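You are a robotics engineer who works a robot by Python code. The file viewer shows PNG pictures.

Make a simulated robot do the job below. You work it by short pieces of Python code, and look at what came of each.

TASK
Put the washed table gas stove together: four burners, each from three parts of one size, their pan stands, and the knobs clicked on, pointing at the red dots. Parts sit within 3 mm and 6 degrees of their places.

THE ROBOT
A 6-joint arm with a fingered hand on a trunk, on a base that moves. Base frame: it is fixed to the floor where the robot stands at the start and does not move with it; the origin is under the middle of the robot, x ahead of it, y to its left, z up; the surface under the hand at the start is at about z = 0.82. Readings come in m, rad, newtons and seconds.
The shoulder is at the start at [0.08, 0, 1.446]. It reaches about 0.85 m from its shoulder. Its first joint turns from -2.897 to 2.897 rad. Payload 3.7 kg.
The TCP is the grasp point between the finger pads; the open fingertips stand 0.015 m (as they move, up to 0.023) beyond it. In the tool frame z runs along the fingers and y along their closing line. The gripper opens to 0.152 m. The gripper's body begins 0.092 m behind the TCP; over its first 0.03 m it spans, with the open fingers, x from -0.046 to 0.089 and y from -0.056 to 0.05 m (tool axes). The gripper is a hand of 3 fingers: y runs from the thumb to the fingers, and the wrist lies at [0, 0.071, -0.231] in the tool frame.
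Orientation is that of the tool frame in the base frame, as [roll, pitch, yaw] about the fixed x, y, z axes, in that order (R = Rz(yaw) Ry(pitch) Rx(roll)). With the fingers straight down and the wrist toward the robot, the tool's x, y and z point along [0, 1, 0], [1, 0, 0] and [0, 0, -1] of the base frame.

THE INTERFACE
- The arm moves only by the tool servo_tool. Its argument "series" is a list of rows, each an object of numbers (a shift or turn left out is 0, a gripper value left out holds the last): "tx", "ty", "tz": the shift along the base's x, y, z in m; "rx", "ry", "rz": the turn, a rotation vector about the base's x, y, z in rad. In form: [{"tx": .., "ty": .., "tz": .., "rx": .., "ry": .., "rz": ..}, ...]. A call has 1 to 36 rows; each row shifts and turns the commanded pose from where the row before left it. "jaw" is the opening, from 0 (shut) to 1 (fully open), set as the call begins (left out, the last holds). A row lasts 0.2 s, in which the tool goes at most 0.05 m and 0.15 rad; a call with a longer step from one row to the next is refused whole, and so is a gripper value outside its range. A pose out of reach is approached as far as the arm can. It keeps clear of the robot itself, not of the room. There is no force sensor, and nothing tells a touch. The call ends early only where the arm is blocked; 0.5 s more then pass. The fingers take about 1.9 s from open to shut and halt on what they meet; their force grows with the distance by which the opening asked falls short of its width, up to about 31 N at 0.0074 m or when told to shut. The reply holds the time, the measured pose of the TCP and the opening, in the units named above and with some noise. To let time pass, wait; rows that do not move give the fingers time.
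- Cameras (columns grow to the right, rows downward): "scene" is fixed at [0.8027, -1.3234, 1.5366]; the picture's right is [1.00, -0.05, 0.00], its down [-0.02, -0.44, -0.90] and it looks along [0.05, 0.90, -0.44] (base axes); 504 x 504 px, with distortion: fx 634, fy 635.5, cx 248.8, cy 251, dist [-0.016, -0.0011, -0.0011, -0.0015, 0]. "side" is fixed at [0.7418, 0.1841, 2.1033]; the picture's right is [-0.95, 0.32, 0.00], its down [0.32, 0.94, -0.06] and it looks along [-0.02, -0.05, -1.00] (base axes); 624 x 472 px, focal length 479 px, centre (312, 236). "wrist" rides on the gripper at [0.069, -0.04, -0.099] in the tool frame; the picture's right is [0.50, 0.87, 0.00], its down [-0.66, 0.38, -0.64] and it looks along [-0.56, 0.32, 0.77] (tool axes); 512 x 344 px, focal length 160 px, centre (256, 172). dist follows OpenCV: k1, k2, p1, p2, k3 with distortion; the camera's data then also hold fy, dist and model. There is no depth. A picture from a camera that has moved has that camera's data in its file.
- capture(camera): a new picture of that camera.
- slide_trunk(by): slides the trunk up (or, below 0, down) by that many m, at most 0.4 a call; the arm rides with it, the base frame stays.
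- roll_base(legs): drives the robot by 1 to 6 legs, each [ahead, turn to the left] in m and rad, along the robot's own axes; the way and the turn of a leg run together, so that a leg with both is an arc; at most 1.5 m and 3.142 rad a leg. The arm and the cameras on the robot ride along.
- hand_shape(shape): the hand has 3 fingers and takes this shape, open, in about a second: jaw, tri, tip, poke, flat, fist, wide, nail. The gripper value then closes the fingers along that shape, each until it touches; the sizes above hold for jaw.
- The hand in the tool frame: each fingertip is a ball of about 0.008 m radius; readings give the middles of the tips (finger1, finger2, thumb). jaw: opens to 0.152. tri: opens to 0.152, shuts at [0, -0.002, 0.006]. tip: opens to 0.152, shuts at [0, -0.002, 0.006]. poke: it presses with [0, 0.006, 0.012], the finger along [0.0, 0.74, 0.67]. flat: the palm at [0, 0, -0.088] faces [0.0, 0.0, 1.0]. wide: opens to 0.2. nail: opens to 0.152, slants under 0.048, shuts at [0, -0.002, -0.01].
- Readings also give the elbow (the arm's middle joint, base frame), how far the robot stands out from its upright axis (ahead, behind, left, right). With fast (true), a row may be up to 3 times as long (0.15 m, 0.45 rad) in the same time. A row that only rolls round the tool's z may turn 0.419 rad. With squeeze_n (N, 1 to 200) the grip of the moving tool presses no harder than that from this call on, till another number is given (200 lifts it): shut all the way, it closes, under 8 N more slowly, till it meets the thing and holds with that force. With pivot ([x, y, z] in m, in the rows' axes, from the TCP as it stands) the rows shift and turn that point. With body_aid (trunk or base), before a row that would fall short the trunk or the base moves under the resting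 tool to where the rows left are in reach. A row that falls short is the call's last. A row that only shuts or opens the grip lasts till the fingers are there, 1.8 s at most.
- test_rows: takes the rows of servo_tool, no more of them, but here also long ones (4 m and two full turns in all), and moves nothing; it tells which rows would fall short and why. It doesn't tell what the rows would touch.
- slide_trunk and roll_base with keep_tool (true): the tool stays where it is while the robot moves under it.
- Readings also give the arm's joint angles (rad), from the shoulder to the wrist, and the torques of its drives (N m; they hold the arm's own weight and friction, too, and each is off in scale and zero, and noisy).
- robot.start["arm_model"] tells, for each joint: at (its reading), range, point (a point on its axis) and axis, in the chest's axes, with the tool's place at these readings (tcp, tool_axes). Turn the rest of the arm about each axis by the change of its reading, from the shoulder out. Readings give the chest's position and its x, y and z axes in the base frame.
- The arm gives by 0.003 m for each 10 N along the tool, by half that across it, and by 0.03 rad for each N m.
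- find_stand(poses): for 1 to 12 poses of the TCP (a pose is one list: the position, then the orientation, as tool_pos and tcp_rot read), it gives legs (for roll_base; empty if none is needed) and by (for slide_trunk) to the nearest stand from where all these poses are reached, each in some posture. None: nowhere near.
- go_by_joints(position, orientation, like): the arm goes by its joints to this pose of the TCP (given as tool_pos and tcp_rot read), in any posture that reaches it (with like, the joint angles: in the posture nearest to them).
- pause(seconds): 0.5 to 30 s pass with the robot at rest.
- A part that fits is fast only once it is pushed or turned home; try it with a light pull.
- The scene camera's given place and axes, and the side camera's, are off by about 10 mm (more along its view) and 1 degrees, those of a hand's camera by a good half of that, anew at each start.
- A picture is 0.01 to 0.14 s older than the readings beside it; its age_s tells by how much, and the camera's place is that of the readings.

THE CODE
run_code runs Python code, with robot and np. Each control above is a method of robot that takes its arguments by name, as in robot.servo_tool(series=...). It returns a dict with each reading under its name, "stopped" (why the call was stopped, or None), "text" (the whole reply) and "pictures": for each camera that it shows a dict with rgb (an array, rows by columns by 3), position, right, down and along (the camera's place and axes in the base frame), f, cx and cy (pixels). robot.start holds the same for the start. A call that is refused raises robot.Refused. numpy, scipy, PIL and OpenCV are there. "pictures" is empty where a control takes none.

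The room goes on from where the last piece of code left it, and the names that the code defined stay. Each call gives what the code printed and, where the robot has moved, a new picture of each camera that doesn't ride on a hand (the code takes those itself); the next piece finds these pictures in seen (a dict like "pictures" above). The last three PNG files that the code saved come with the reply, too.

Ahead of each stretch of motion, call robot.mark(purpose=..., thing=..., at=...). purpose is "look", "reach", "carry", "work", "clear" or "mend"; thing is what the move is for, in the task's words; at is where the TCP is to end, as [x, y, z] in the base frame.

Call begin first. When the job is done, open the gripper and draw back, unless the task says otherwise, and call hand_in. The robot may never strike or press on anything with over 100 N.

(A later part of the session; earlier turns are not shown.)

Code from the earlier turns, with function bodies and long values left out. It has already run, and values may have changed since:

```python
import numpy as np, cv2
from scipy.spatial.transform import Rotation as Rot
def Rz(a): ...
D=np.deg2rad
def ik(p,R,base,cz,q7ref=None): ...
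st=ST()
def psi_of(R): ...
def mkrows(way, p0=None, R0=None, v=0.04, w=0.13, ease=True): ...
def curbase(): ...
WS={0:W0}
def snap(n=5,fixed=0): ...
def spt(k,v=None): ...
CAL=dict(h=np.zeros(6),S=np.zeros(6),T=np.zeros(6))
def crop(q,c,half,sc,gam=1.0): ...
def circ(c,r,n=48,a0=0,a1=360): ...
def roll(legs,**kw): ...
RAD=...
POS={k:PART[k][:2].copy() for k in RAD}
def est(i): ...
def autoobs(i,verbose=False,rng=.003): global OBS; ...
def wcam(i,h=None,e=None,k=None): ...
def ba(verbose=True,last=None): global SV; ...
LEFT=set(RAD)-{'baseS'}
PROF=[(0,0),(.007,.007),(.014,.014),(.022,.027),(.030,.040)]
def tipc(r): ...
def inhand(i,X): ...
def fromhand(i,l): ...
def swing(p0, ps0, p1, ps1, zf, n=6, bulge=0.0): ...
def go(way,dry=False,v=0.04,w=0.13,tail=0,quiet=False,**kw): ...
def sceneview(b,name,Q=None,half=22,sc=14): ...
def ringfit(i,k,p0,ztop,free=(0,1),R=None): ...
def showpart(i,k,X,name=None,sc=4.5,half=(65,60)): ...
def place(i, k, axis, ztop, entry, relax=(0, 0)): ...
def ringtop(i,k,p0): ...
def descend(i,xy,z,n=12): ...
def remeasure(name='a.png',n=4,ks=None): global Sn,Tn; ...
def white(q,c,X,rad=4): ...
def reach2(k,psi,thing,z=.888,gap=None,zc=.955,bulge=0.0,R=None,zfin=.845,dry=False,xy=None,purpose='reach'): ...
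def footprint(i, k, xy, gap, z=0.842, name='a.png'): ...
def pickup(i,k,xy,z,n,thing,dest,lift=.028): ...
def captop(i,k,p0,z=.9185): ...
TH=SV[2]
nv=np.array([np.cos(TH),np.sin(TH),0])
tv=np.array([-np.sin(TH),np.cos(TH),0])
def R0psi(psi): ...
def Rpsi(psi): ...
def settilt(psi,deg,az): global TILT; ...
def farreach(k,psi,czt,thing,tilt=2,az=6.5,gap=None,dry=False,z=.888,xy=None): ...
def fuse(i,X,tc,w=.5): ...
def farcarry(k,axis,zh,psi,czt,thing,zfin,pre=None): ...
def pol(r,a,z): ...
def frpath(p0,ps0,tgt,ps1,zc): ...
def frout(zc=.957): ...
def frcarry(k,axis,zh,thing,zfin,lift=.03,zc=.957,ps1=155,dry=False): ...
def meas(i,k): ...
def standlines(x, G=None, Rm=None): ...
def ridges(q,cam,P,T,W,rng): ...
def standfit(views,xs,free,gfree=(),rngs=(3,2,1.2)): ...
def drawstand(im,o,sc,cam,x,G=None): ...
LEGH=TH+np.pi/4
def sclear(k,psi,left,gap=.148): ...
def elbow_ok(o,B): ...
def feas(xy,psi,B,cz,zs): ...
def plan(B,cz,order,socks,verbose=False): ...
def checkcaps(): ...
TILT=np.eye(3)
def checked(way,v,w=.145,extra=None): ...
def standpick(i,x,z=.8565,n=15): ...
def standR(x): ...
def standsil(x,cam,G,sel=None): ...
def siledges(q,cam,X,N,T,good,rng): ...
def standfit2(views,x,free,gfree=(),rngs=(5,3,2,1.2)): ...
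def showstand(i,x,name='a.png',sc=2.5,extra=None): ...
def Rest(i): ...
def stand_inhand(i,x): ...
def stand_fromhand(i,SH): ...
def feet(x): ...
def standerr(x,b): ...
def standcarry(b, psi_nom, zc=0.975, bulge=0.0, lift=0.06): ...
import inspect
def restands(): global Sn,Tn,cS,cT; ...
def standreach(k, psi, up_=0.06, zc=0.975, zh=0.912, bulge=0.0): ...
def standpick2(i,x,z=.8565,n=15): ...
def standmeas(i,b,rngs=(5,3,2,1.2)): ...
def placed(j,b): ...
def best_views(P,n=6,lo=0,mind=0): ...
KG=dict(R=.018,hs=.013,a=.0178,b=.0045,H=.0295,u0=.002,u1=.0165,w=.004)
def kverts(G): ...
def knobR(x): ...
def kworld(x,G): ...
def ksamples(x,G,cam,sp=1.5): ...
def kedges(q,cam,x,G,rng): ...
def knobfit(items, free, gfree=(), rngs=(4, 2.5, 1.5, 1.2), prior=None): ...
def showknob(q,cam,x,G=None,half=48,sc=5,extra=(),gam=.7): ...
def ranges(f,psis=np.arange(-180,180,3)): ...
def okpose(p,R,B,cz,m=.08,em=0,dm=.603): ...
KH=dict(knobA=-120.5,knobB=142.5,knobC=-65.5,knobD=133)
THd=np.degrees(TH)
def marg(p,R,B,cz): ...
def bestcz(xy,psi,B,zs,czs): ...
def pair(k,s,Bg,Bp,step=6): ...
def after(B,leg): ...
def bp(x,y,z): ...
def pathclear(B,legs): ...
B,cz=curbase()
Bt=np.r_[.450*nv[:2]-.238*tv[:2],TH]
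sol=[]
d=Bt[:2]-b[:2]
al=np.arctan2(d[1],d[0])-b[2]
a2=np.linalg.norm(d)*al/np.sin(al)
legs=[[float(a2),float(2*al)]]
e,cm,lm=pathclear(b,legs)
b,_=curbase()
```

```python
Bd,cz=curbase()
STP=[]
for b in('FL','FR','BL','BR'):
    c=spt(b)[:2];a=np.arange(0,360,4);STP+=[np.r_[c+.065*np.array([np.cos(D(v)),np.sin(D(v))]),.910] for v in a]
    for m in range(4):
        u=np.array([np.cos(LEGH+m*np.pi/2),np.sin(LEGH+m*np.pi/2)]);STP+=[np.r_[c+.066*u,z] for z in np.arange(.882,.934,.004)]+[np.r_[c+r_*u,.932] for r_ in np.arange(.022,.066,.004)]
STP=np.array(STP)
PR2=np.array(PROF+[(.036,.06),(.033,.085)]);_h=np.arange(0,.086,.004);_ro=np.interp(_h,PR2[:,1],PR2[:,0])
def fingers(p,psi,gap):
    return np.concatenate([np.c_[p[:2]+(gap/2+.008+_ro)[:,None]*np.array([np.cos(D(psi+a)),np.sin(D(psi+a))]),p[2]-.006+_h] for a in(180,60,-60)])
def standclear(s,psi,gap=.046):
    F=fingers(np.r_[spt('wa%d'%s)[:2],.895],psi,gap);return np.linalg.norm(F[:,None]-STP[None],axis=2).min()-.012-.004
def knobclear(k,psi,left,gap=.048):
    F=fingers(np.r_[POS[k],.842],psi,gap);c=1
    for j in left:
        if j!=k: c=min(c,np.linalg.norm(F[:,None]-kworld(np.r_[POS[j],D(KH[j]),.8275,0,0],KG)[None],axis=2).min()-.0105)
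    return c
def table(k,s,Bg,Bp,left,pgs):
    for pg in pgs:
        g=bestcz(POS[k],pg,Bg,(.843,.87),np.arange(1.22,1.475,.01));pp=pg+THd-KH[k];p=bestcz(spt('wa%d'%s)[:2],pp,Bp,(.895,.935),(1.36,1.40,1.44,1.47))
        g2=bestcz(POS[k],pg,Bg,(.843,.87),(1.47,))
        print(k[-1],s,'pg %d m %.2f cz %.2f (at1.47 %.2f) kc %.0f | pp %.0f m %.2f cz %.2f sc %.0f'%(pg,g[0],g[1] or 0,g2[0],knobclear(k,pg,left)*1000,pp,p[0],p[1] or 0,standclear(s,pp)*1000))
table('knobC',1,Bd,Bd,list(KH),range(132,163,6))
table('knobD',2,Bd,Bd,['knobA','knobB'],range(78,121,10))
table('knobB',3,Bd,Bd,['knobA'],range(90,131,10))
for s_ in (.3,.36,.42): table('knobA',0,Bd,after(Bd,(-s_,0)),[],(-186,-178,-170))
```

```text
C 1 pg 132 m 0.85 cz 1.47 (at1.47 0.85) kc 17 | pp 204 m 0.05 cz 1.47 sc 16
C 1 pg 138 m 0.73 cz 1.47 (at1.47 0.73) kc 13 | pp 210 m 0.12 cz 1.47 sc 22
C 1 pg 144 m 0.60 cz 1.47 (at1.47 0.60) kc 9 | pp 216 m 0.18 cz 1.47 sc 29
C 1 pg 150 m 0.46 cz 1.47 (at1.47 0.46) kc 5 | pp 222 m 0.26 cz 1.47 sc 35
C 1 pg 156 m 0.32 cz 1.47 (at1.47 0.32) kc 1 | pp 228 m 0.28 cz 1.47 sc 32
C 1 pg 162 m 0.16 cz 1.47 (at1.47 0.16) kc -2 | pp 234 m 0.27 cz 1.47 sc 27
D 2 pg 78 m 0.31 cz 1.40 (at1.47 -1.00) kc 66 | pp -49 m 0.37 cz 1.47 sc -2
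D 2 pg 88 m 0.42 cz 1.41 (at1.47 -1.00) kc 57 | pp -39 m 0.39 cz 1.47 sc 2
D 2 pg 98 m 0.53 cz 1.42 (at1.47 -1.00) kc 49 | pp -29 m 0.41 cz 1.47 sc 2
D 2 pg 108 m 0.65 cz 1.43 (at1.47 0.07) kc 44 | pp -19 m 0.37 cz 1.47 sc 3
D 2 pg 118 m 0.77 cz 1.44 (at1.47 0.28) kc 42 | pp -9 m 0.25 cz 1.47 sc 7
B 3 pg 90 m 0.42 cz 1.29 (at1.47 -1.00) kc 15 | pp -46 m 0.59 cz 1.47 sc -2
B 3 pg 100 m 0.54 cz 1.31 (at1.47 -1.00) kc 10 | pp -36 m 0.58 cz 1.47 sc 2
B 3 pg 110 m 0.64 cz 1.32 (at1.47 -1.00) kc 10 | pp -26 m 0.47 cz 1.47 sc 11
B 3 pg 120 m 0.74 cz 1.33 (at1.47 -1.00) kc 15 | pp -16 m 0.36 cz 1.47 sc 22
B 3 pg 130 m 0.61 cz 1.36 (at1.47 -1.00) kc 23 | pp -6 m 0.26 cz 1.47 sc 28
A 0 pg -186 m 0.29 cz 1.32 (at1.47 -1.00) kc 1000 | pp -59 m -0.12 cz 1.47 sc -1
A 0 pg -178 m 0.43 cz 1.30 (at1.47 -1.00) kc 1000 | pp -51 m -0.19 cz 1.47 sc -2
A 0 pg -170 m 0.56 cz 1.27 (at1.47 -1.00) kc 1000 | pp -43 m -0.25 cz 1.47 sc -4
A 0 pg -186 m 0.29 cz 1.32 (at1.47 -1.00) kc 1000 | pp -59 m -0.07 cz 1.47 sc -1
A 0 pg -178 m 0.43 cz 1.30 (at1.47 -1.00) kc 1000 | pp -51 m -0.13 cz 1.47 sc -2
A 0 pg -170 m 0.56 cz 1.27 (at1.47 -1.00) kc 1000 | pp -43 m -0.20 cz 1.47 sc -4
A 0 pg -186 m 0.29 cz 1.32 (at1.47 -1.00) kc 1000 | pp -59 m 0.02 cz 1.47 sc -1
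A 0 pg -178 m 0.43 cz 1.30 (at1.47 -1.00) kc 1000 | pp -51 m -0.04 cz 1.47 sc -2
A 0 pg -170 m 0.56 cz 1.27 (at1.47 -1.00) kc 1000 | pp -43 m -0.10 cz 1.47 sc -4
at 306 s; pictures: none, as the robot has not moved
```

```python
for s in range(4): print(s,[(ps,int(standclear(s,ps,.043)*1000)) for ps in range(0,120,10)])
def pair2(k,s,Bg,Bp,left,step=4):
    res={}
    for pg in np.arange(-180,180,step):
        g=bestcz(POS[k],pg,Bg,(.843,.87),np.arange(1.24,1.475,.023))
        if g[0]<.1: continue
        pp=pg+THd-KH[k];p=bestcz(spt('wa%d'%s)[:2],pp,Bp,(.895,.935),(1.36,1.42,1.47))
        if p[0]<.1: continue
        sc=standclear(s,pp,.043);kc=knobclear(k,pg,left)
        fam=('+' if g[2][6]<0 else '-')+('+' if p[2][6]<0 else '-');v=min(g[0],p[0],sc*25,kc*35+.05)
        if fam not in res or v>res[fam][0]: res[fam]=(round(float(v),2),int(pg),round(float(g[1]),2),round(float(g[0]),2),int(kc*1000),'|',int((pp+180)%360-180),float(p[1]),round(float(p[0]),2),int(sc*1000))
    return res
for k,left in (('knobC',list(KH)),('knobD',['knobA','knobB']),('knobB',['knobA']),('knobA',['knobB'])):
    for s in (1,2,3): print(k,s,pair2(k,s,Bd,Bd,left))
    for s_ in (.28,.36): print(k,0,s_,pair2(k,0,Bd,after(Bd,(-s_,0)),[]))
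```

```text
0 [(0, 12), (10, 20), (20, 28), (30, 20), (40, 10), (50, 2), (60, 0), (70, -1), (80, -2), (90, -2), (100, 0), (110, 5)]
1 [(0, 22), (10, 14), (20, 8), (30, 4), (40, 2), (50, 3), (60, 0), (70, 3), (80, 12), (90, 22), (100, 33), (110, 30)]
2 [(0, 12), (10, 19), (20, 28), (30, 36), (40, 25), (50, 15), (60, 5), (70, 0), (80, 1), (90, 2), (100, 3), (110, 7)]
3 [(0, 22), (10, 14), (20, 7), (30, 1), (40, -1), (50, -2), (60, -2), (70, 0), (80, 0), (90, 7), (100, 17), (110, 28)]
knobC 1 {'-+': (0.04, -156, 1.47, 0.65, 0, '|', -84, 1.47, 0.23, 3), '--': (0.21, -116, 1.47, 0.61, 21, '|', -44, 1.47, 0.25, 8), '++': (0.23, 148, 1.47, 0.51, 5, '|', -140, 1.47, 0.23, 33)}
knobC 2 {'-+': (-0.07, -160, 1.47, 0.56, -3, '|', -88, 1.47, 0.12, 34), '--': (0.23, -136, 1.47, 0.81, 15, '|', -64, 1.47, 0.27, 9), '++': (0.13, 152, 1.47, 0.41, 3, '|', -136, 1.47, 0.4, 5)}
knobC 3 {'-+': (-0.15, -176, 1.47, 0.16, -5, '|', -104, 1.47, 0.4, 10), '--': (0.34, -96, 1.47, 0.43, 8, '|', -24, 1.47, 0.45, 13), '++': (0.34, 144, 1.47, 0.6, 8, '|', -144, 1.47, 0.37, 13)}
knobC 0 0.28 {'--': (0.27, -172, 1.47, 0.27, 1000, '|', -100, 1.47, 0.3, 28), '++': (0.31, 72, 1.47, 0.35, 1000, '|', 143, 1.42, 0.31, 27), '+-': (0.17, 160, 1.47, 0.21, 1000, '|', -128, 1.42, 0.22, 6)}
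knobC 0 0.36 {'--': (0.29, -168, 1.47, 0.37, 1000, '|', -96, 1.47, 0.29, 27), '++': (0.41, 80, 1.47, 0.41, 1000, '|', 151, 1.47, 0.65, 18), '+-': (0.17, 160, 1.47, 0.21, 1000, '|', -128, 1.47, 0.62, 6)}
knobD 1 {'+-': (0.23, 84, 1.4, 0.35, 60, '|', -42, 1.47, 0.23, 9)}
knobD 2 {'+-': (0.22, 120, 1.42, 0.73, 42, '|', -6, 1.47, 0.22, 8)}
knobD 3 {'+-': (0.39, 108, 1.42, 0.63, 44, '|', -18, 1.47, 0.39, 19)}
knobD 0 0.28 {'-+': (0.37, -100, 1.4, 0.38, 1000, '|', 133, 1.47, 0.37, 23)}
knobD 0 0.36 {'-+': (0.41, -104, 1.4, 0.41, 1000, '|', 129, 1.47, 0.43, 19)}
knobB 1 {'+-': (0.21, 92, 1.29, 0.42, 13, '|', -44, 1.47, 0.25, 8)}
knobB 2 {'+-': (0.2, 128, 1.35, 0.64, 21, '|', -8, 1.47, 0.24, 8)}
knobB 3 {'+-': (0.41, 116, 1.33, 0.71, 12, '|', -20, 1.47, 0.41, 17)}
knobB 0 0.28 {'-+': (0.2, -108, 1.26, 0.25, 1000, '|', 115, 1.47, 0.2, 9)}
knobB 0 0.36 {'-+': (0.24, -108, 1.26, 0.25, 1000, '|', 115, 1.47, 0.28, 9)}
knobA 1 {'--': (0.21, -168, 1.26, 0.59, 27, '|', -41, 1.47, 0.21, 11), '++': (0.28, 100, 1.24, 0.32, 47, '|', -133, 1.47, 0.28, 33)}
knobA 2 {'--': (0.16, 172, 1.31, 0.23, 16, '|', -61, 1.47, 0.35, 6), '++': (0.38, 120, 1.26, 0.58, 30, '|', -113, 1.47, 0.38, 17)}
knobA 3 {'--': (0.31, -152, 1.24, 0.41, 38, '|', -25, 1.47, 0.46, 12), '++': (0.56, 112, 1.24, 0.56, 37, '|', -121, 1.47, 0.6, 23)}
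knobA 0 0.28 {'+-': (0.36, 124, 1.26, 0.5, 1000, '|', -109, 1.47, 0.36, 21)}
knobA 0 0.36 {'+-': (0.45, 120, 1.26, 0.58, 1000, '|', -113, 1.47, 0.47, 17)}
at 306 s; pictures: none, as the robot has not moved
```

```python
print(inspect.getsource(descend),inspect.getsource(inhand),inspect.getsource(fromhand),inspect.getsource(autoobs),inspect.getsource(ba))
print(LEFT,RAD['knobC'],TILT)
i=reach2('knobC',147,'knob',z=.886,gap=.047,zc=.972,zfin=.843)
def knobloc(i,k,name='a.png'):
    (x,),G,e,n=knobfit([(np.r_[POS[k],D(KH[k]),.8275],[(WS[i],wcam(i))])],(0,1,2),(),(5,3,2,1.2),prior=np.array([.005,.005,.05,1,1,1]))
    print(k,x[:2],'vs fixed',(x[:2]-POS[k])*1000,'heading %.1f'%np.degrees(x[2]),round(e,2),n,'est-cmd',est(i)-st.p,'tips',tipc(st.r))
    showknob(WS[i],wcam(i),x,None,70,6).save(name);return x
x=knobloc(i,'knobC')
```

```text
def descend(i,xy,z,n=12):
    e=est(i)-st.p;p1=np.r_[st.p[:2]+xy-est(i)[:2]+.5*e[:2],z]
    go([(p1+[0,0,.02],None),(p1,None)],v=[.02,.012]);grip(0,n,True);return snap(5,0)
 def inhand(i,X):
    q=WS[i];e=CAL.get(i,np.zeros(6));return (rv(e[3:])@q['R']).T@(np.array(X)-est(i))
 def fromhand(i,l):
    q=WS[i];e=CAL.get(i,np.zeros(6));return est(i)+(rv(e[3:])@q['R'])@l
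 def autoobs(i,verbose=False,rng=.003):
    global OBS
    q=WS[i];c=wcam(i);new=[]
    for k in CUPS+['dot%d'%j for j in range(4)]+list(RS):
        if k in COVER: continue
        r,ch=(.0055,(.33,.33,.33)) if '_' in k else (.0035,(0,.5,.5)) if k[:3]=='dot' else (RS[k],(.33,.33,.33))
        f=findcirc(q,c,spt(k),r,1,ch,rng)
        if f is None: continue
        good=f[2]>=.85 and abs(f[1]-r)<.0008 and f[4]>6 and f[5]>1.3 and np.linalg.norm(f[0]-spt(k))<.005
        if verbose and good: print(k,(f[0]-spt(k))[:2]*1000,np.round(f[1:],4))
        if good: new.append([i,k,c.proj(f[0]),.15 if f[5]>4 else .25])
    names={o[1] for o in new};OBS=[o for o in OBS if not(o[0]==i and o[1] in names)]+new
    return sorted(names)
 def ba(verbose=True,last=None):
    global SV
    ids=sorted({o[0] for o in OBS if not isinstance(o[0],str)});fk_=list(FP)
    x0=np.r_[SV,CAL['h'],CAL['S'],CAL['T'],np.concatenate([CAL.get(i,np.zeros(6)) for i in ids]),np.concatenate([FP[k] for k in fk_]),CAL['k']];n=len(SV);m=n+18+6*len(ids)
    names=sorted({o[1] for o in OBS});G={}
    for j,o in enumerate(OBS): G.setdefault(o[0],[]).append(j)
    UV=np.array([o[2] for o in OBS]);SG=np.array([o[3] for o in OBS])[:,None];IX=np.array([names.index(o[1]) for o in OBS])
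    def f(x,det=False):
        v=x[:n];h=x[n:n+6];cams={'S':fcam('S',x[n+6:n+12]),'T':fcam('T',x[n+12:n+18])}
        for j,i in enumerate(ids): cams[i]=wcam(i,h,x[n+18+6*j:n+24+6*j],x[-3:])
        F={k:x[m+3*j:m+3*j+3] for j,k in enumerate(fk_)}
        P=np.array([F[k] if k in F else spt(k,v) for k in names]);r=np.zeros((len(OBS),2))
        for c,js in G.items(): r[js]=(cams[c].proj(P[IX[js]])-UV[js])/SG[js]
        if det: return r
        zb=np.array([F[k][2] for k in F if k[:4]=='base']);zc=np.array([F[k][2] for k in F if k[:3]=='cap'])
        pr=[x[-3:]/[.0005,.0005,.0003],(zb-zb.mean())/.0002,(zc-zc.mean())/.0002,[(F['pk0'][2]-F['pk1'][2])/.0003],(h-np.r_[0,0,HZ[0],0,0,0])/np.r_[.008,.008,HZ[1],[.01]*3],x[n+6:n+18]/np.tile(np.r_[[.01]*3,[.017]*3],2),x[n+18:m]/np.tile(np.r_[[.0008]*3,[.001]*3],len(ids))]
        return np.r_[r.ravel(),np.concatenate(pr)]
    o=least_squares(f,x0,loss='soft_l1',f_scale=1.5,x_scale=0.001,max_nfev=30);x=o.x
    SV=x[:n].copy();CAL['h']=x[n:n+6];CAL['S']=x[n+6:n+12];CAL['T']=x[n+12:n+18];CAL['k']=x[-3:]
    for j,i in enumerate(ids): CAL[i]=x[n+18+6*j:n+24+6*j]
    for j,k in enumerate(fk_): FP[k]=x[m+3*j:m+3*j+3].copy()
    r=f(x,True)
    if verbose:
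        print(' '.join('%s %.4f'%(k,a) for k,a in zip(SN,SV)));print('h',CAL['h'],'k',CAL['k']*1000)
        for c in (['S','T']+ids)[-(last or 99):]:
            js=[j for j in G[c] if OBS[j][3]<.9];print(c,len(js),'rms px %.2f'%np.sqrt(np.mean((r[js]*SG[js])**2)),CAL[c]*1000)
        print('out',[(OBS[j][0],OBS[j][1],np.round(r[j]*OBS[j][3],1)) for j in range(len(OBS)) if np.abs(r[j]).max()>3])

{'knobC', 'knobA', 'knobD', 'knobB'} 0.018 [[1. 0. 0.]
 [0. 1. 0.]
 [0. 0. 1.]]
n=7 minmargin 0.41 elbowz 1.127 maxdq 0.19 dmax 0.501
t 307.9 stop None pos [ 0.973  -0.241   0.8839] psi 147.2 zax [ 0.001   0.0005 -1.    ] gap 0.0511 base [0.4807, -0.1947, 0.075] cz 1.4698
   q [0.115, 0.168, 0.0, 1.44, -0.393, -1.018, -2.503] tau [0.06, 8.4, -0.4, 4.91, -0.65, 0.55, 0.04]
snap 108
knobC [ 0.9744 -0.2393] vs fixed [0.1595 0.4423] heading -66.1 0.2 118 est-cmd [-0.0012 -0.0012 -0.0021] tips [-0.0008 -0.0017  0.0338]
at 308 s; pictures: scene, side, a.png
```

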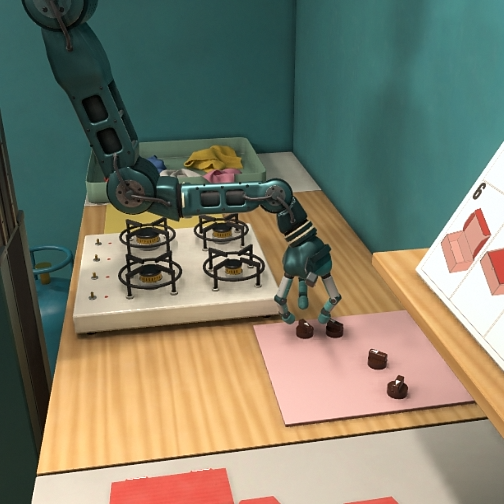

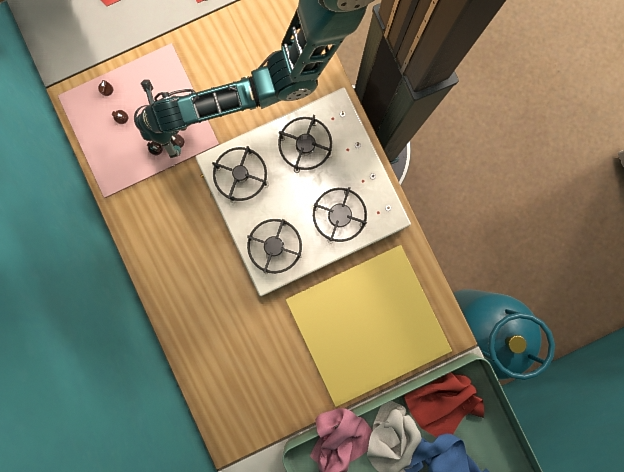

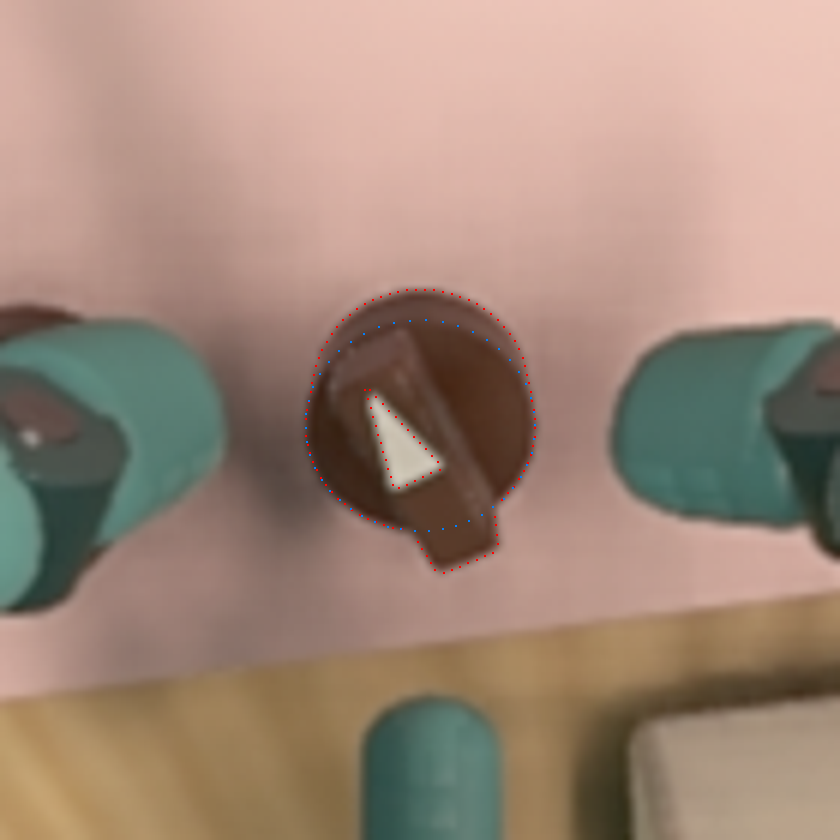

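```python
def knobheld(i,x0,name='a.png',rngs=(4,2.5,1.5,1.2),free=(0,1,2,3,4,5),pr=(.003,.003,.05,.002,.02,.02)):
    (x,),G,e,n=knobfit([(x0,[(WS[i],wcam(i))])],free,(),rngs,prior=np.array(pr))
    l=inhand(i,np.r_[x[:2],x[3]]);lc=inhand(i,np.r_[x[:2],x[3]]+knobR(x)@[0,0,.009])
    print('knob',x[[0,1,3]],'hd %.1f tilt'%np.degrees(x[2]),np.round(np.degrees(x[4:]),1),'e %.2f n %d'%(e,n),'in hand',l*1000,'skirt mid',lc[:2]*1000,'tips',tipc(st.r)*1000)
    if name: showknob(WS[i],wcam(i),x,None,70,6).save(name)
    return x
i=descend(i,x[:2],.8438,18)
print('est',est(i),'est-cmd',est(i)-st.p)
xg=knobheld(i,x)
```

```text
t 309.2 stop None pos [ 0.9735 -0.2404  0.8438] psi 147.1 zax [ 0.0027 -0.0006 -1.    ] gap 0.0471 base [0.4807, -0.1947, 0.075] cz 1.4699
   q [0.11, 0.19, 0.0, 1.255, -0.445, -0.871, -2.412] tau [0.47, 8.39, -0.19, 3.59, -0.31, 0.4, 0.05]
tips [[0.02, 0.011, 0.0055], [-0.02, 0.0099, 0.0069], [0.0004, -0.0222, 0.0054]] gap 0.0307
snap 109
est [ 0.9719 -0.2392  0.843 ] est-cmd [-0.0031 -0.0005 -0.0008]
knob [ 0.9714 -0.2381  0.8274] hd -65.0 tilt [0.3 0.2] e 0.13 n 88 in hand [-0.6679  1.0314 15.5616] skirt mid [-0.6649  0.9659] tips [ 0.2803  0.2562 22.4565]
at 311 s; pictures: scene, side, a.png
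```

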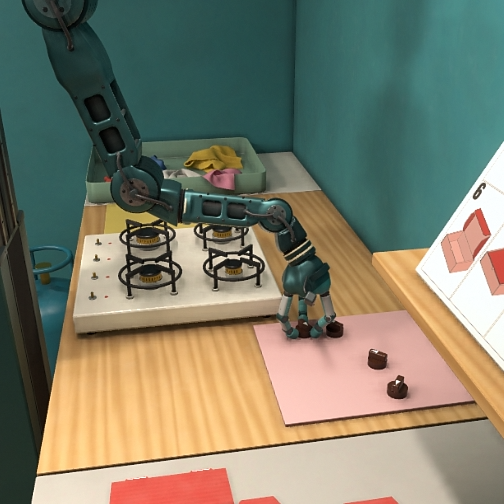

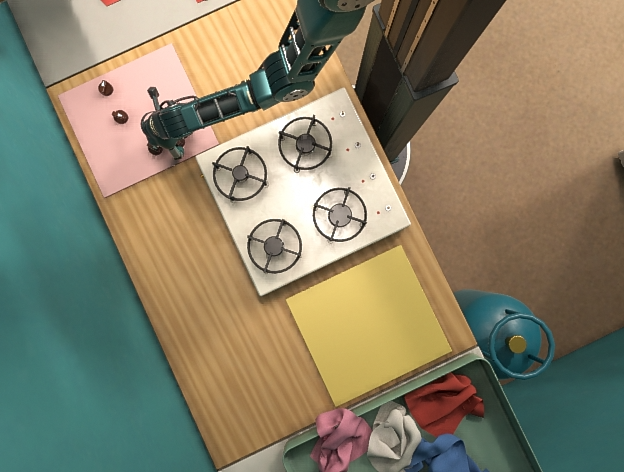

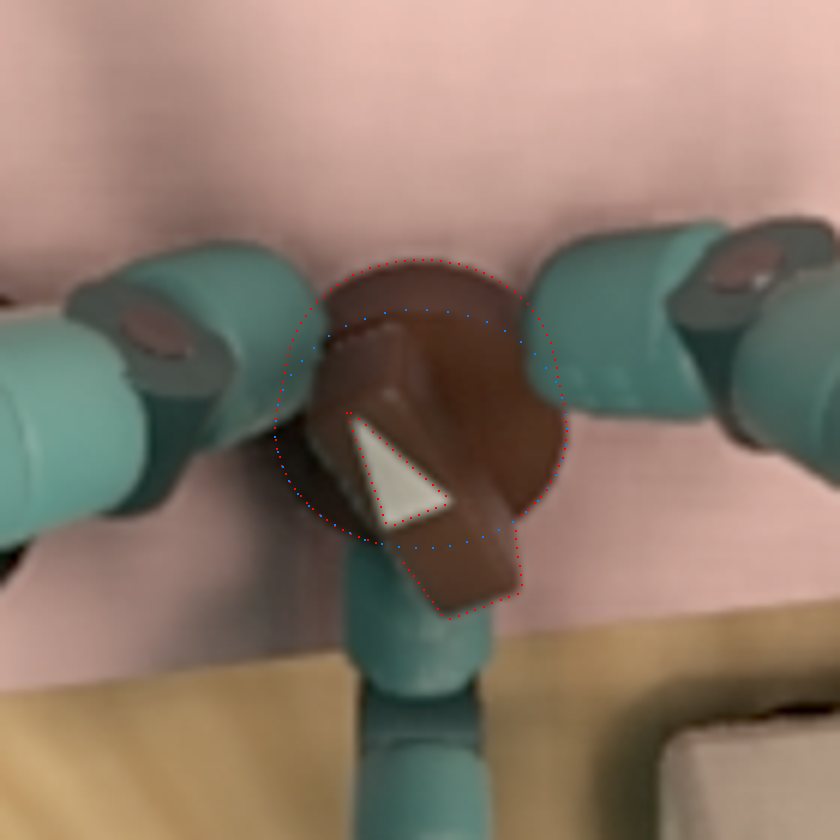

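```python
def knob_inhand(i,x): return inhand(i,np.r_[x[:2],x[3]]),Rest(i).T@knobR(x)
def knob_fromhand(i,KS):
    c=fromhand(i,KS[0]);R=Rest(i)@KS[1];h=np.arctan2(R[1,0],R[0,0]);t=Rot.from_matrix(R@Rz(h).T).as_rotvec();return np.r_[c[:2],h,c[2],t[:2]]
def knobtarget(s,psi_nom,zb):
    R=R0psi(psi_nom)@KS[1];h=np.arctan2(R[1,0],R[0,0]);psi=psi_nom+np.degrees((TH-h+np.pi)%(2*np.pi)-np.pi)
    return np.r_[spt('wa%d'%s)[:2],zb]-R0psi(psi)@KS[0],psi
KS=knob_inhand(i,xg);LEFT.discard('knobC')
tgt,psi=knobtarget(1,219,.934);print(tgt,psi,[np.degrees(np.arctan2(*(spt('dot%d'%s)-spt('wa%d'%s))[1::-1])) for s in range(4)],THd)
p0=st.p+[0,0,.06];ps0=psi_of(st.R)%360
w=swing(p0,ps0,tgt,psi,lambda f:min(.975,p0[2]+.42*f) if f<1 else .966,8,-.03)
way=[(p0,None)]+w+[(tgt,R0psi(psi))];v=[.028]+[.042]*6+[.03,.024,.014]
ok=checked(way,v,extra=[dict(tz=-.03),dict(tz=-.03)])
print([round(elbow_ok(ik(p,R,Bd,cz),Bd),3) for p,R in mkrows(way,v=v)[1]][::2])
if ok:
    robot.mark(purpose='carry',thing='knob',at=[float(tgt[0]),float(tgt[1]),.897])
    go(way,v=v,w=.145);i=snap(8,0);print(autoobs(i,True));ba(False);print('pose corr',CAL.get(i,np.zeros(6))*1000,'est-cmd',est(i)-st.p)
    x=knobheld(i,knob_fromhand(i,KS),None)
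    def spin(s): P=spt('wa%d'%s);return [circ(P,.008,30),circ(np.r_[P[:2],.8930],.0023,12),circ(spt('dot%d'%s),.0035,14)]
    showknob(WS[i],wcam(i),x,None,90,5,extra=spin(1)).save('a.png');crop(WS[i],(256,172),(256,172),2,.8)[0].save('b.png')
```

```text
[ 0.5291 -0.0645  0.9496] 218.59825779330845 [np.float64(6.427097784794301), np.float64(6.427097784794301), np.float64(6.427097784794294), np.float64(6.427097784794301)] 6.493793234296959
n=20 minmargin 0.14 elbowz 1.127 maxdq 0.23 dmax 0.532 every row is in reach
[np.float64(0.162), np.float64(0.154), np.float64(0.131), np.float64(0.106), np.float64(0.077), np.float64(0.048), np.float64(0.034), np.float64(0.051), np.float64(0.099), np.float64(0.152), np.float64(0.161)]
t 315.2 stop None pos [ 0.5262 -0.0657  0.948 ] psi -141.5 zax [ 0.0006  0.0018 -1.    ] gap 0.0307 base [0.4807, -0.1947, 0.075] cz 1.4698
   q [-2.33, -0.545, 0.0, 2.321, -0.716, -1.831, -1.581] tau [1.06, -1.1, -0.45, 4.07, -0.77, 0.07, -0.01]
snap 110
dot0 [-1.6066  1.4429] [ 0.0037  1.      0.0796 56.3875  4.4835]
dot1 [-1.5458  1.3612] [ 0.0036  1.      0.0606 39.4807  3.6897]
dot2 [-0.9881  1.456 ] [ 0.0031  1.      0.2074 60.011   2.1704]
['dot0', 'dot1', 'dot2']
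pose corr [ 1.3691 -1.3676  0.0212 -0.0429 -0.0913  0.9414] est-cmd [-0.0015 -0.0026 -0.0015]
knob [ 0.5261 -0.067   0.9329] hd 5.9 tilt [-0.8  0.3] e 0.11 n 91 in hand [-1.0008  1.1364 15.1076] skirt mid [-1.0751  1.0113] tips [-0.5422 -0.2665 21.9537]
at 315 s; pictures: scene, side, a.png, b.png
```

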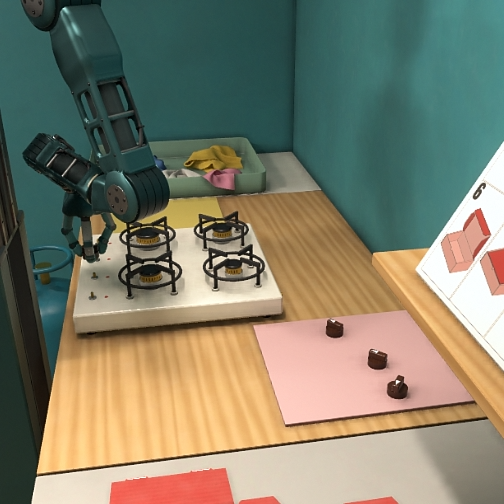

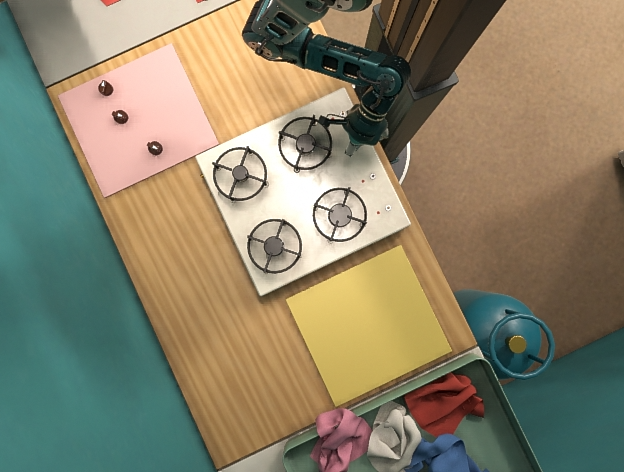

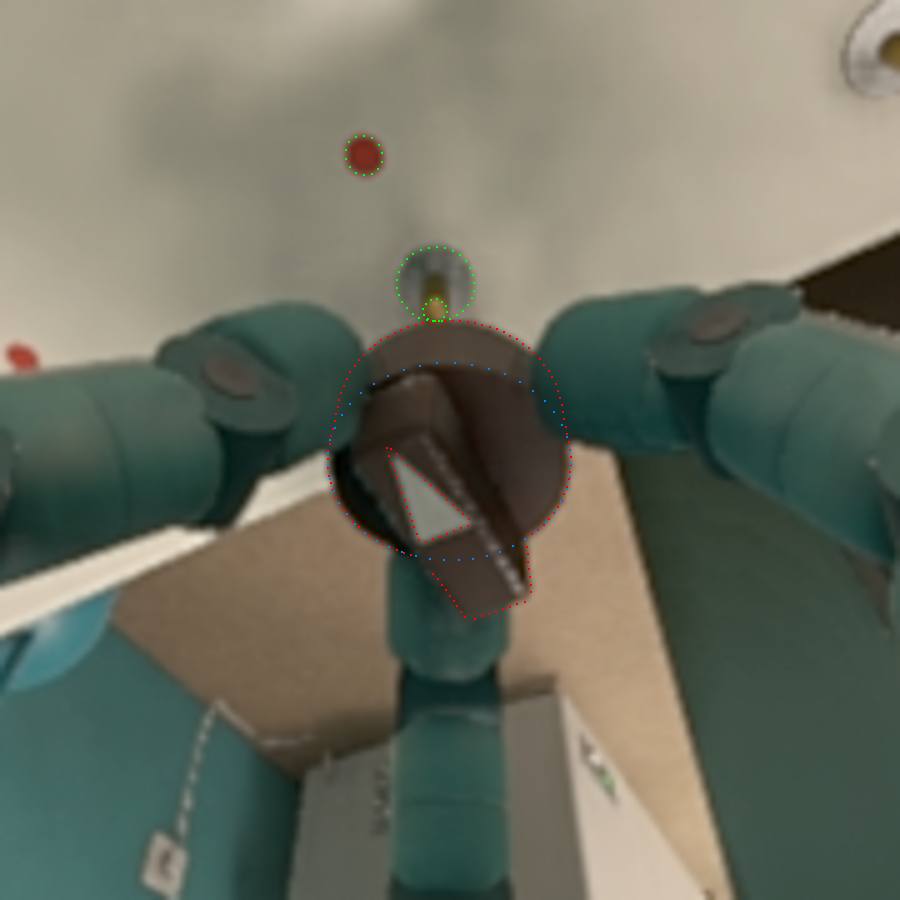

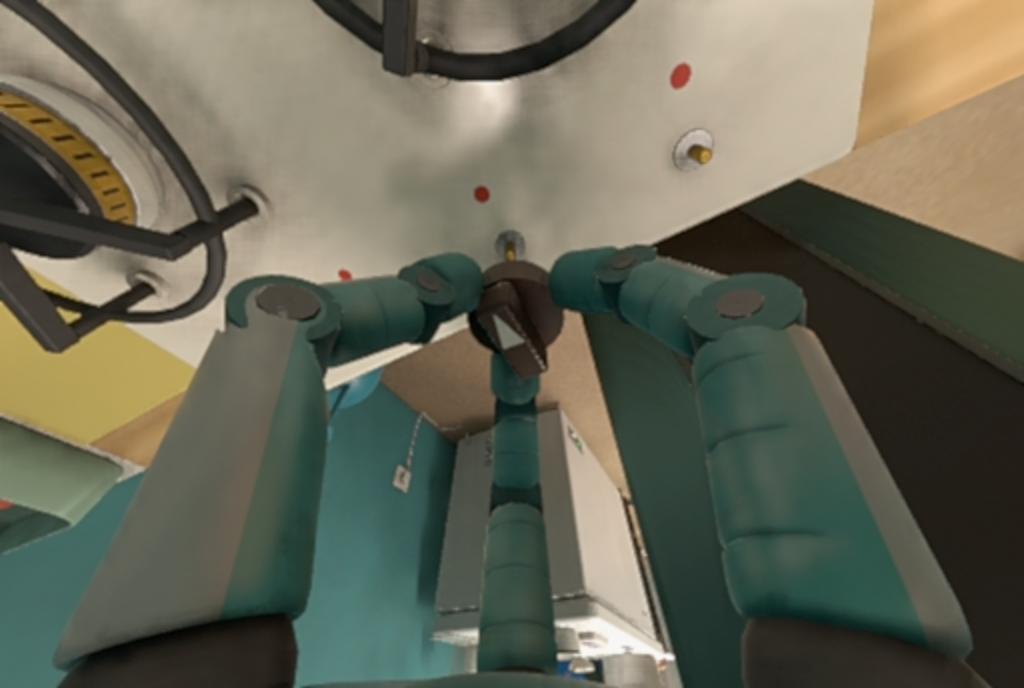

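```python
r=robot.capture(camera='wrist');print([k for k in r.keys()])
def avgread(n=30):
    rs=[robot.capture(camera='wrist') for _ in range(n)]
    return {k:np.mean([r[k] for r in rs],0) for k in('tool_pos','fingertips','joint torques') if k in rs[0]},rs
print(spt('wa1'))
if 'fingertips' in r:
    a,rs=avgread();print(a,np.std([r['fingertips'] for r in rs],0)*1000,tipc(a)*1000)
```

```text
['stopped', 'text', 'taken', 'pictures']
[ 0.5278 -0.0646  0.8811]
at 315 s; pictures: none, as the robot has not moved
```

```python
KS=knob_inhand(i,knobheld(i,knob_fromhand(i,knob_inhand(109,xg)),None,pr=(.003,.003,.05,.0005,.005,.005)))
def knoblook(s,n=8,name='a.png',pr=(.003,.003,.05,.0005,.005,.005)):
    i=snap(n,0);ks=autoobs(i,False,.004);ba(False);print(ks,'pose corr',CAL.get(i,np.zeros(6))[:3]*1000,'est-cmd',(est(i)-st.p)*1000)
    x=knobheld(i,knob_fromhand(i,KS),None,(2.5,1.5,1.2),pr=pr);print('to spindle mm',(spt('wa%d'%s)[:2]-x[:2])*1000,'bottom over washer mm %.1f'%((x[3]-spt('wa%d'%s)[2])*1000),'yaw err %.1f'%np.degrees((TH-x[2]+np.pi)%(2*np.pi)-np.pi))
    showknob(WS[i],wcam(i),x,None,90,5,extra=spin(s)).save(name);return i,x
x=knob_fromhand(i,KS);d=spt('wa1')[:2]-x[:2];dz=.8968-x[3];print(d,dz)
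go([(st.p+[d[0],d[1],dz*.45],Rz(TH-x[2])@st.R),(st.p+[d[0],d[1],dz],None)],v=[.014,.008])
i,x=knoblook(1)
```

```text
knob [ 0.5261 -0.0669  0.9329] hd 6.0 tilt [-0.7  0.3] e 0.11 n 91 in hand [-1.0239  1.1257 15.144 ] skirt mid [-1.0896  1.0107] tips [-0.5422 -0.2665 21.9537]
[0.0017 0.0023] -0.03607638231959631
t 316.7 stop None pos [ 0.5291 -0.0641  0.9119] psi -140.9 zax [-0.0011  0.0004 -1.    ] gap 0.0308 base [0.4807, -0.1947, 0.075] cz 1.4698
   q [-2.3, -0.546, 0.0, 2.182, -0.698, -1.7, -1.518] tau [0.15, -1.03, -0.43, 4.48, -0.88, -0.03, -0.09]
snap 111
['dot0', 'dot1'] pose corr [ 0.5656  0.1076 -0.4269] est-cmd [-1.1192 -1.8247 -2.0121]
knob [ 0.5282 -0.064   0.8963] hd 6.2 tilt [-0.8  0.3] e 0.15 n 82 in hand [-0.8931  1.1256 15.1409] skirt mid [-0.9644  1.0196] tips [-0.566   0.5613 21.5614]
to spindle mm [-0.4592 -0.612 ] bottom over washer mm 15.2 yaw err 0.3
at 317 s; pictures: scene, side, a.png
```

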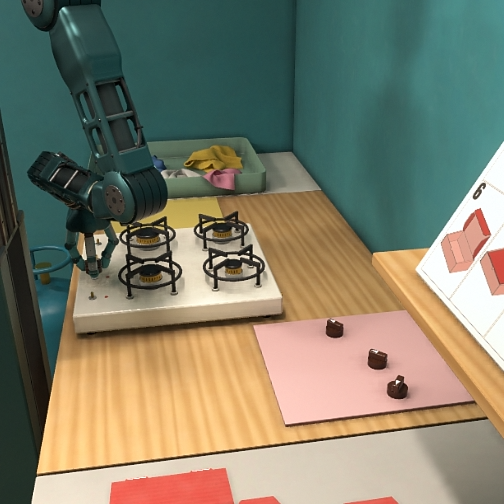

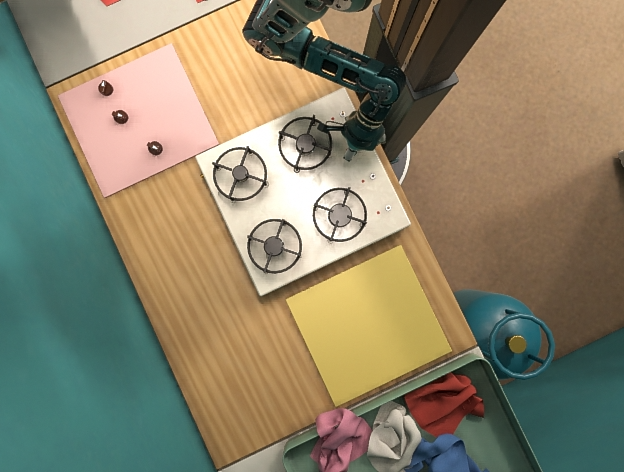

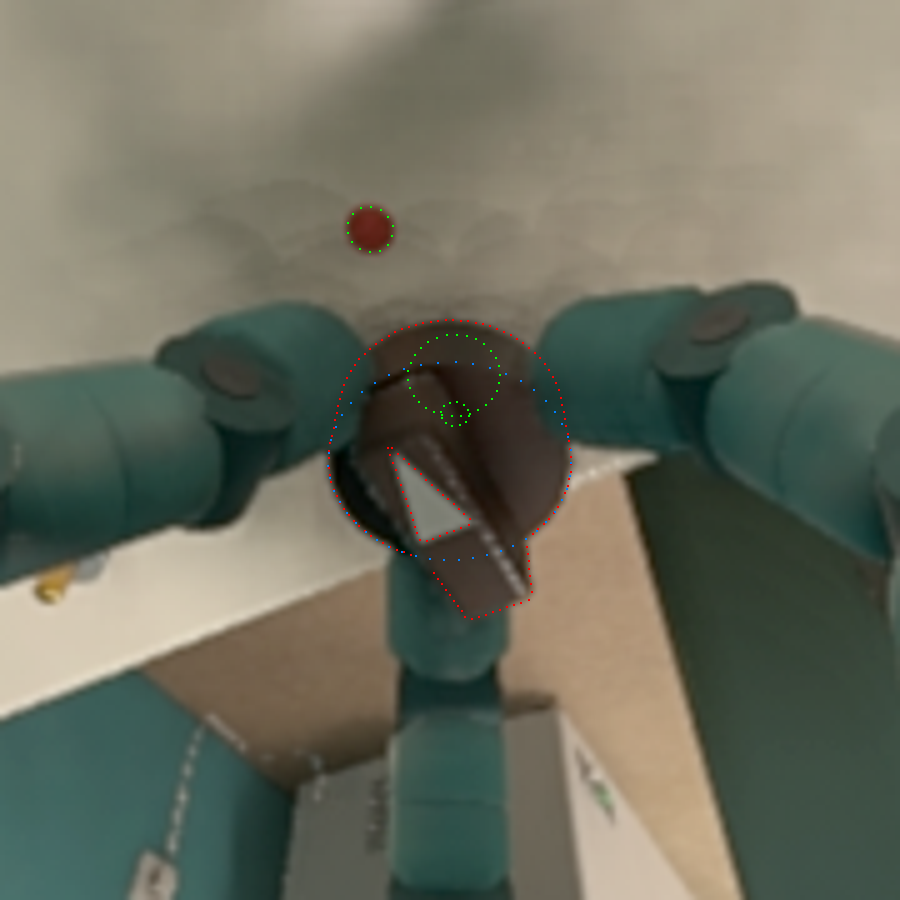

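```python
go([(st.p+[-.0004,-.0005,-.0018],None),(st.p+[-.0004,-.0005,-.008],None)],v=.003)
i,x=knoblook(1,pr=(.003,.003,.05,.002,.02,.02))
```

```text
t 318.0 stop None pos [ 0.5291 -0.065   0.9041] psi -140.9 zax [-0.0024  0.002  -1.    ] gap 0.0308 base [0.4807, -0.1947, 0.075] cz 1.4698
   q [-2.304, -0.545, 0.0, 2.155, -0.695, -1.682, -1.499] tau [0.67, -0.78, -0.47, 4.46, -0.87, -0.01, -0.03]
snap 112
['dot0', 'dot1'] pose corr [0.1337 0.7055 0.5516] est-cmd [-1.151  -1.6268 -0.8336]
knob [ 0.5279 -0.0643  0.8897] hd 6.4 tilt [-0.6  0.5] e 0.17 n 78 in hand [-0.7887  1.01   14.9078] skirt mid [-0.8393  0.8995] tips [-0.566   0.5613 21.5614]
to spindle mm [-0.1648 -0.3518] bottom over washer mm 8.7 yaw err 0.1
at 318 s; pictures: scene, side, a.png
```

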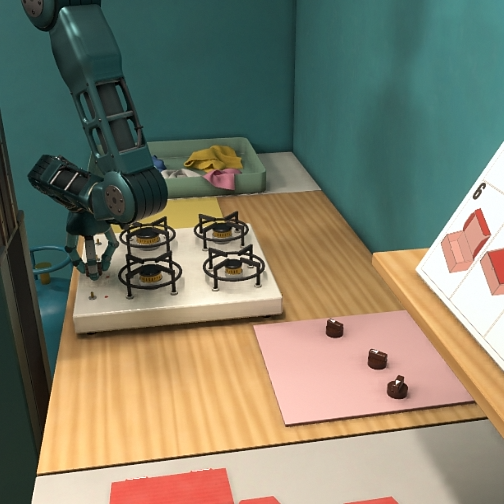

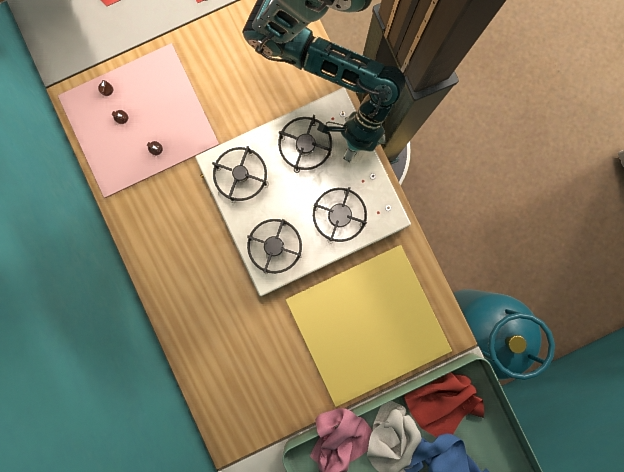

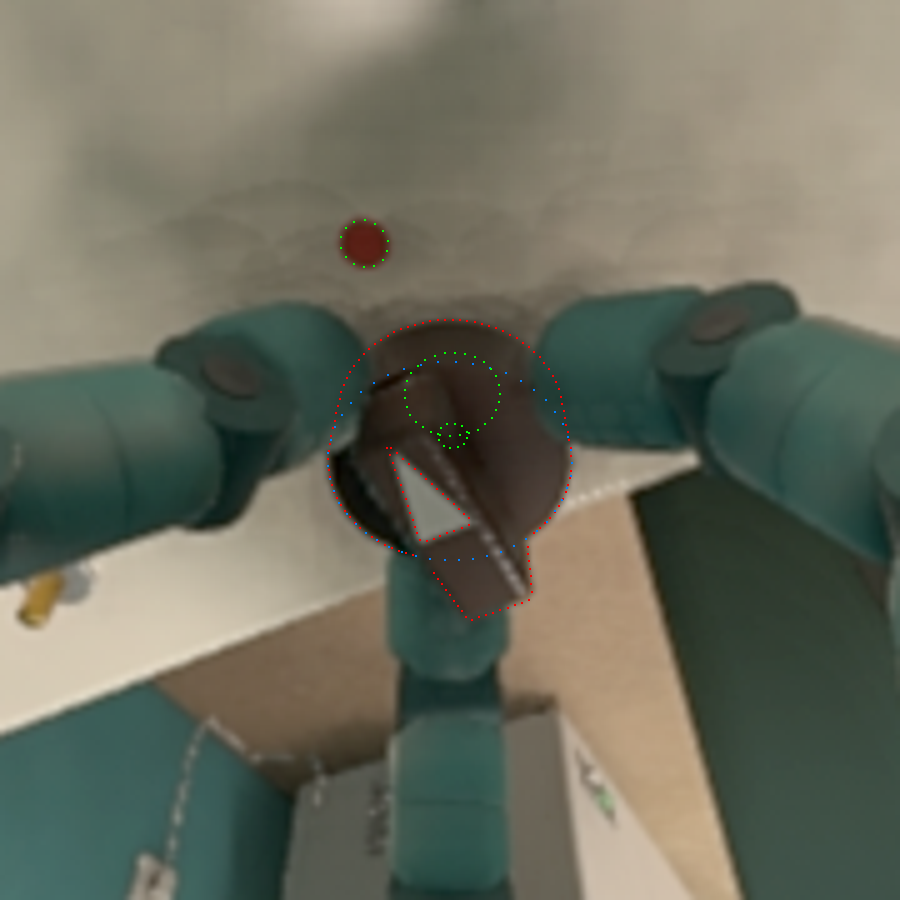

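```python
robot.mark(purpose='work',thing='knob',at=[float(st.p[0]),float(st.p[1]),float(st.p[2]-.0105)])
KS=knob_inhand(i,x)
go([(st.p+[0,0,-.0105],None)],v=.003)
i,x=knoblook(1,pr=(.003,.003,.05,.002,.02,.02))
```

```text
t 319.5 stop None pos [ 0.5289 -0.0648  0.8959] psi -140.9 zax [-0.0024  0.002  -1.    ] gap 0.0308 base [0.4807, -0.1947, 0.075] cz 1.4699
   q [-2.304, -0.541, 0.0, 2.121, -0.693, -1.656, -1.48] tau [0.61, -1.4, -0.35, 3.32, -0.78, 0.51, 0.16]
snap 113
['dot0', 'dot1'] pose corr [0.3788 0.1808 0.1961] est-cmd [-1.1059 -1.9515  1.1109]
knob [ 0.5282 -0.0648  0.8821] hd 6.2 tilt [-0.1  0.5] e 0.18 n 93 in hand [-0.497   0.976  13.9756] skirt mid [-0.4866  0.9095] tips [-0.1875  0.3389 21.3412]
to spindle mm [-0.4367  0.1677] bottom over washer mm 1.1 yaw err 0.3
at 319 s; pictures: scene, side, a.png
```

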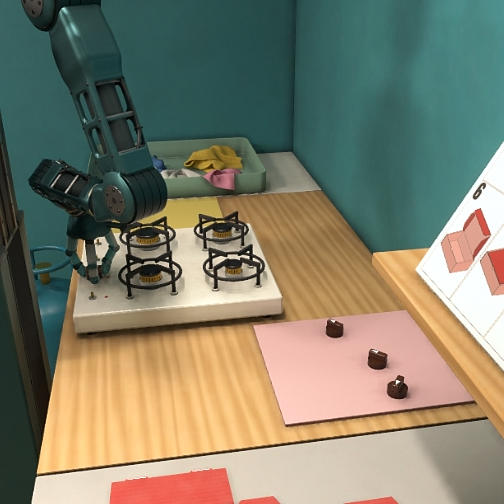

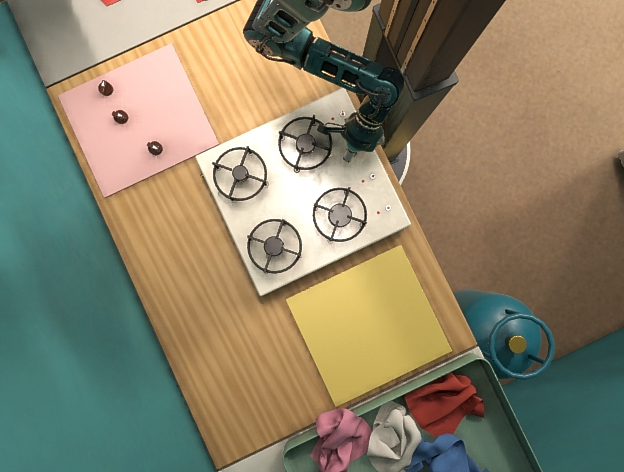

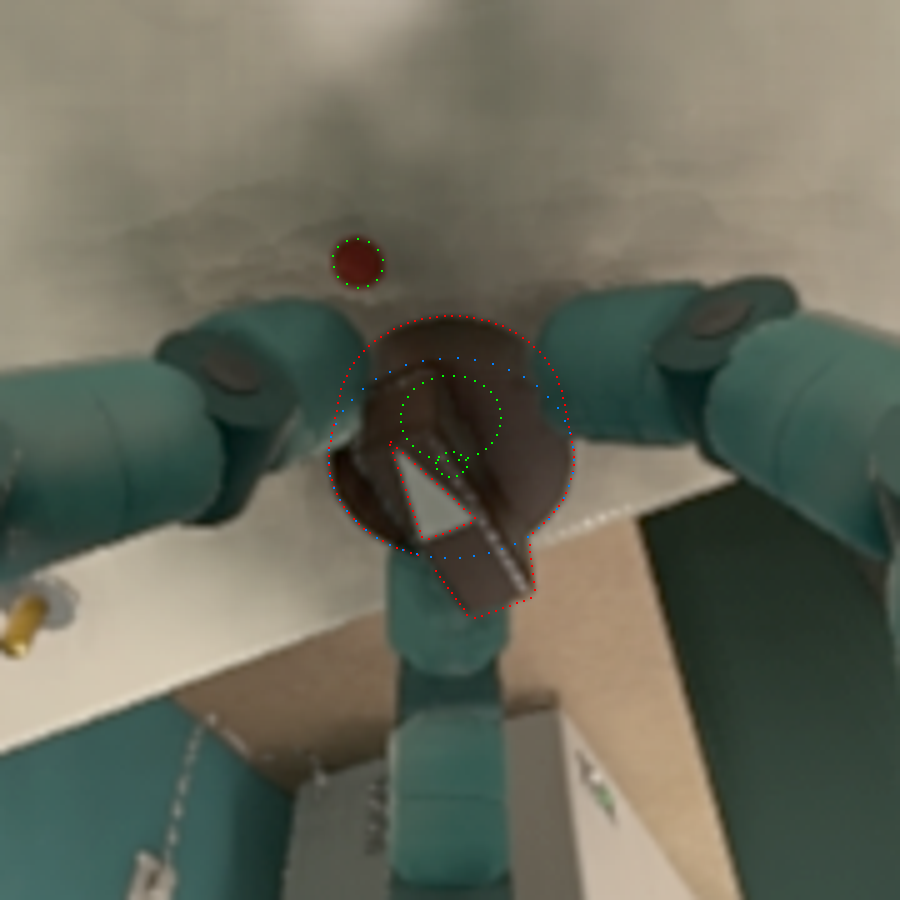

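```python
KS=knob_inhand(i,x);xp=x.copy()
go([(st.p+[0,0,-.003],None)],v=.002)
i,x=knoblook(1,pr=(.003,.003,.05,.002,.02,.02))
```

```text
t 320.6 stop None pos [ 0.53   -0.0641  0.8953] psi -140.9 zax [-0.0008  0.0019 -1.    ] gap 0.0312 base [0.4807, -0.1947, 0.075] cz 1.4702
   q [-2.3, -0.541, 0.0, 2.119, -0.695, -1.653, -1.48] tau [-0.28, -1.04, -0.67, 1.18, -0.48, 0.7, 0.31]
snap 114
['dot0', 'dot1'] pose corr [-0.6888 -0.3858  0.1932] est-cmd [-1.0736 -1.8181  3.508 ]
knob [ 0.5279 -0.0647  0.8816] hd 6.1 tilt [-0.1  0.3] e 0.13 n 96 in hand [-0.7438  1.2448 13.8553] skirt mid [-0.7464  1.199 ] tips [-0.1875  0.3389 21.3412]
to spindle mm [-0.1065  0.0354] bottom over washer mm 0.6 yaw err 0.4
at 321 s; pictures: scene, side, a.png
```

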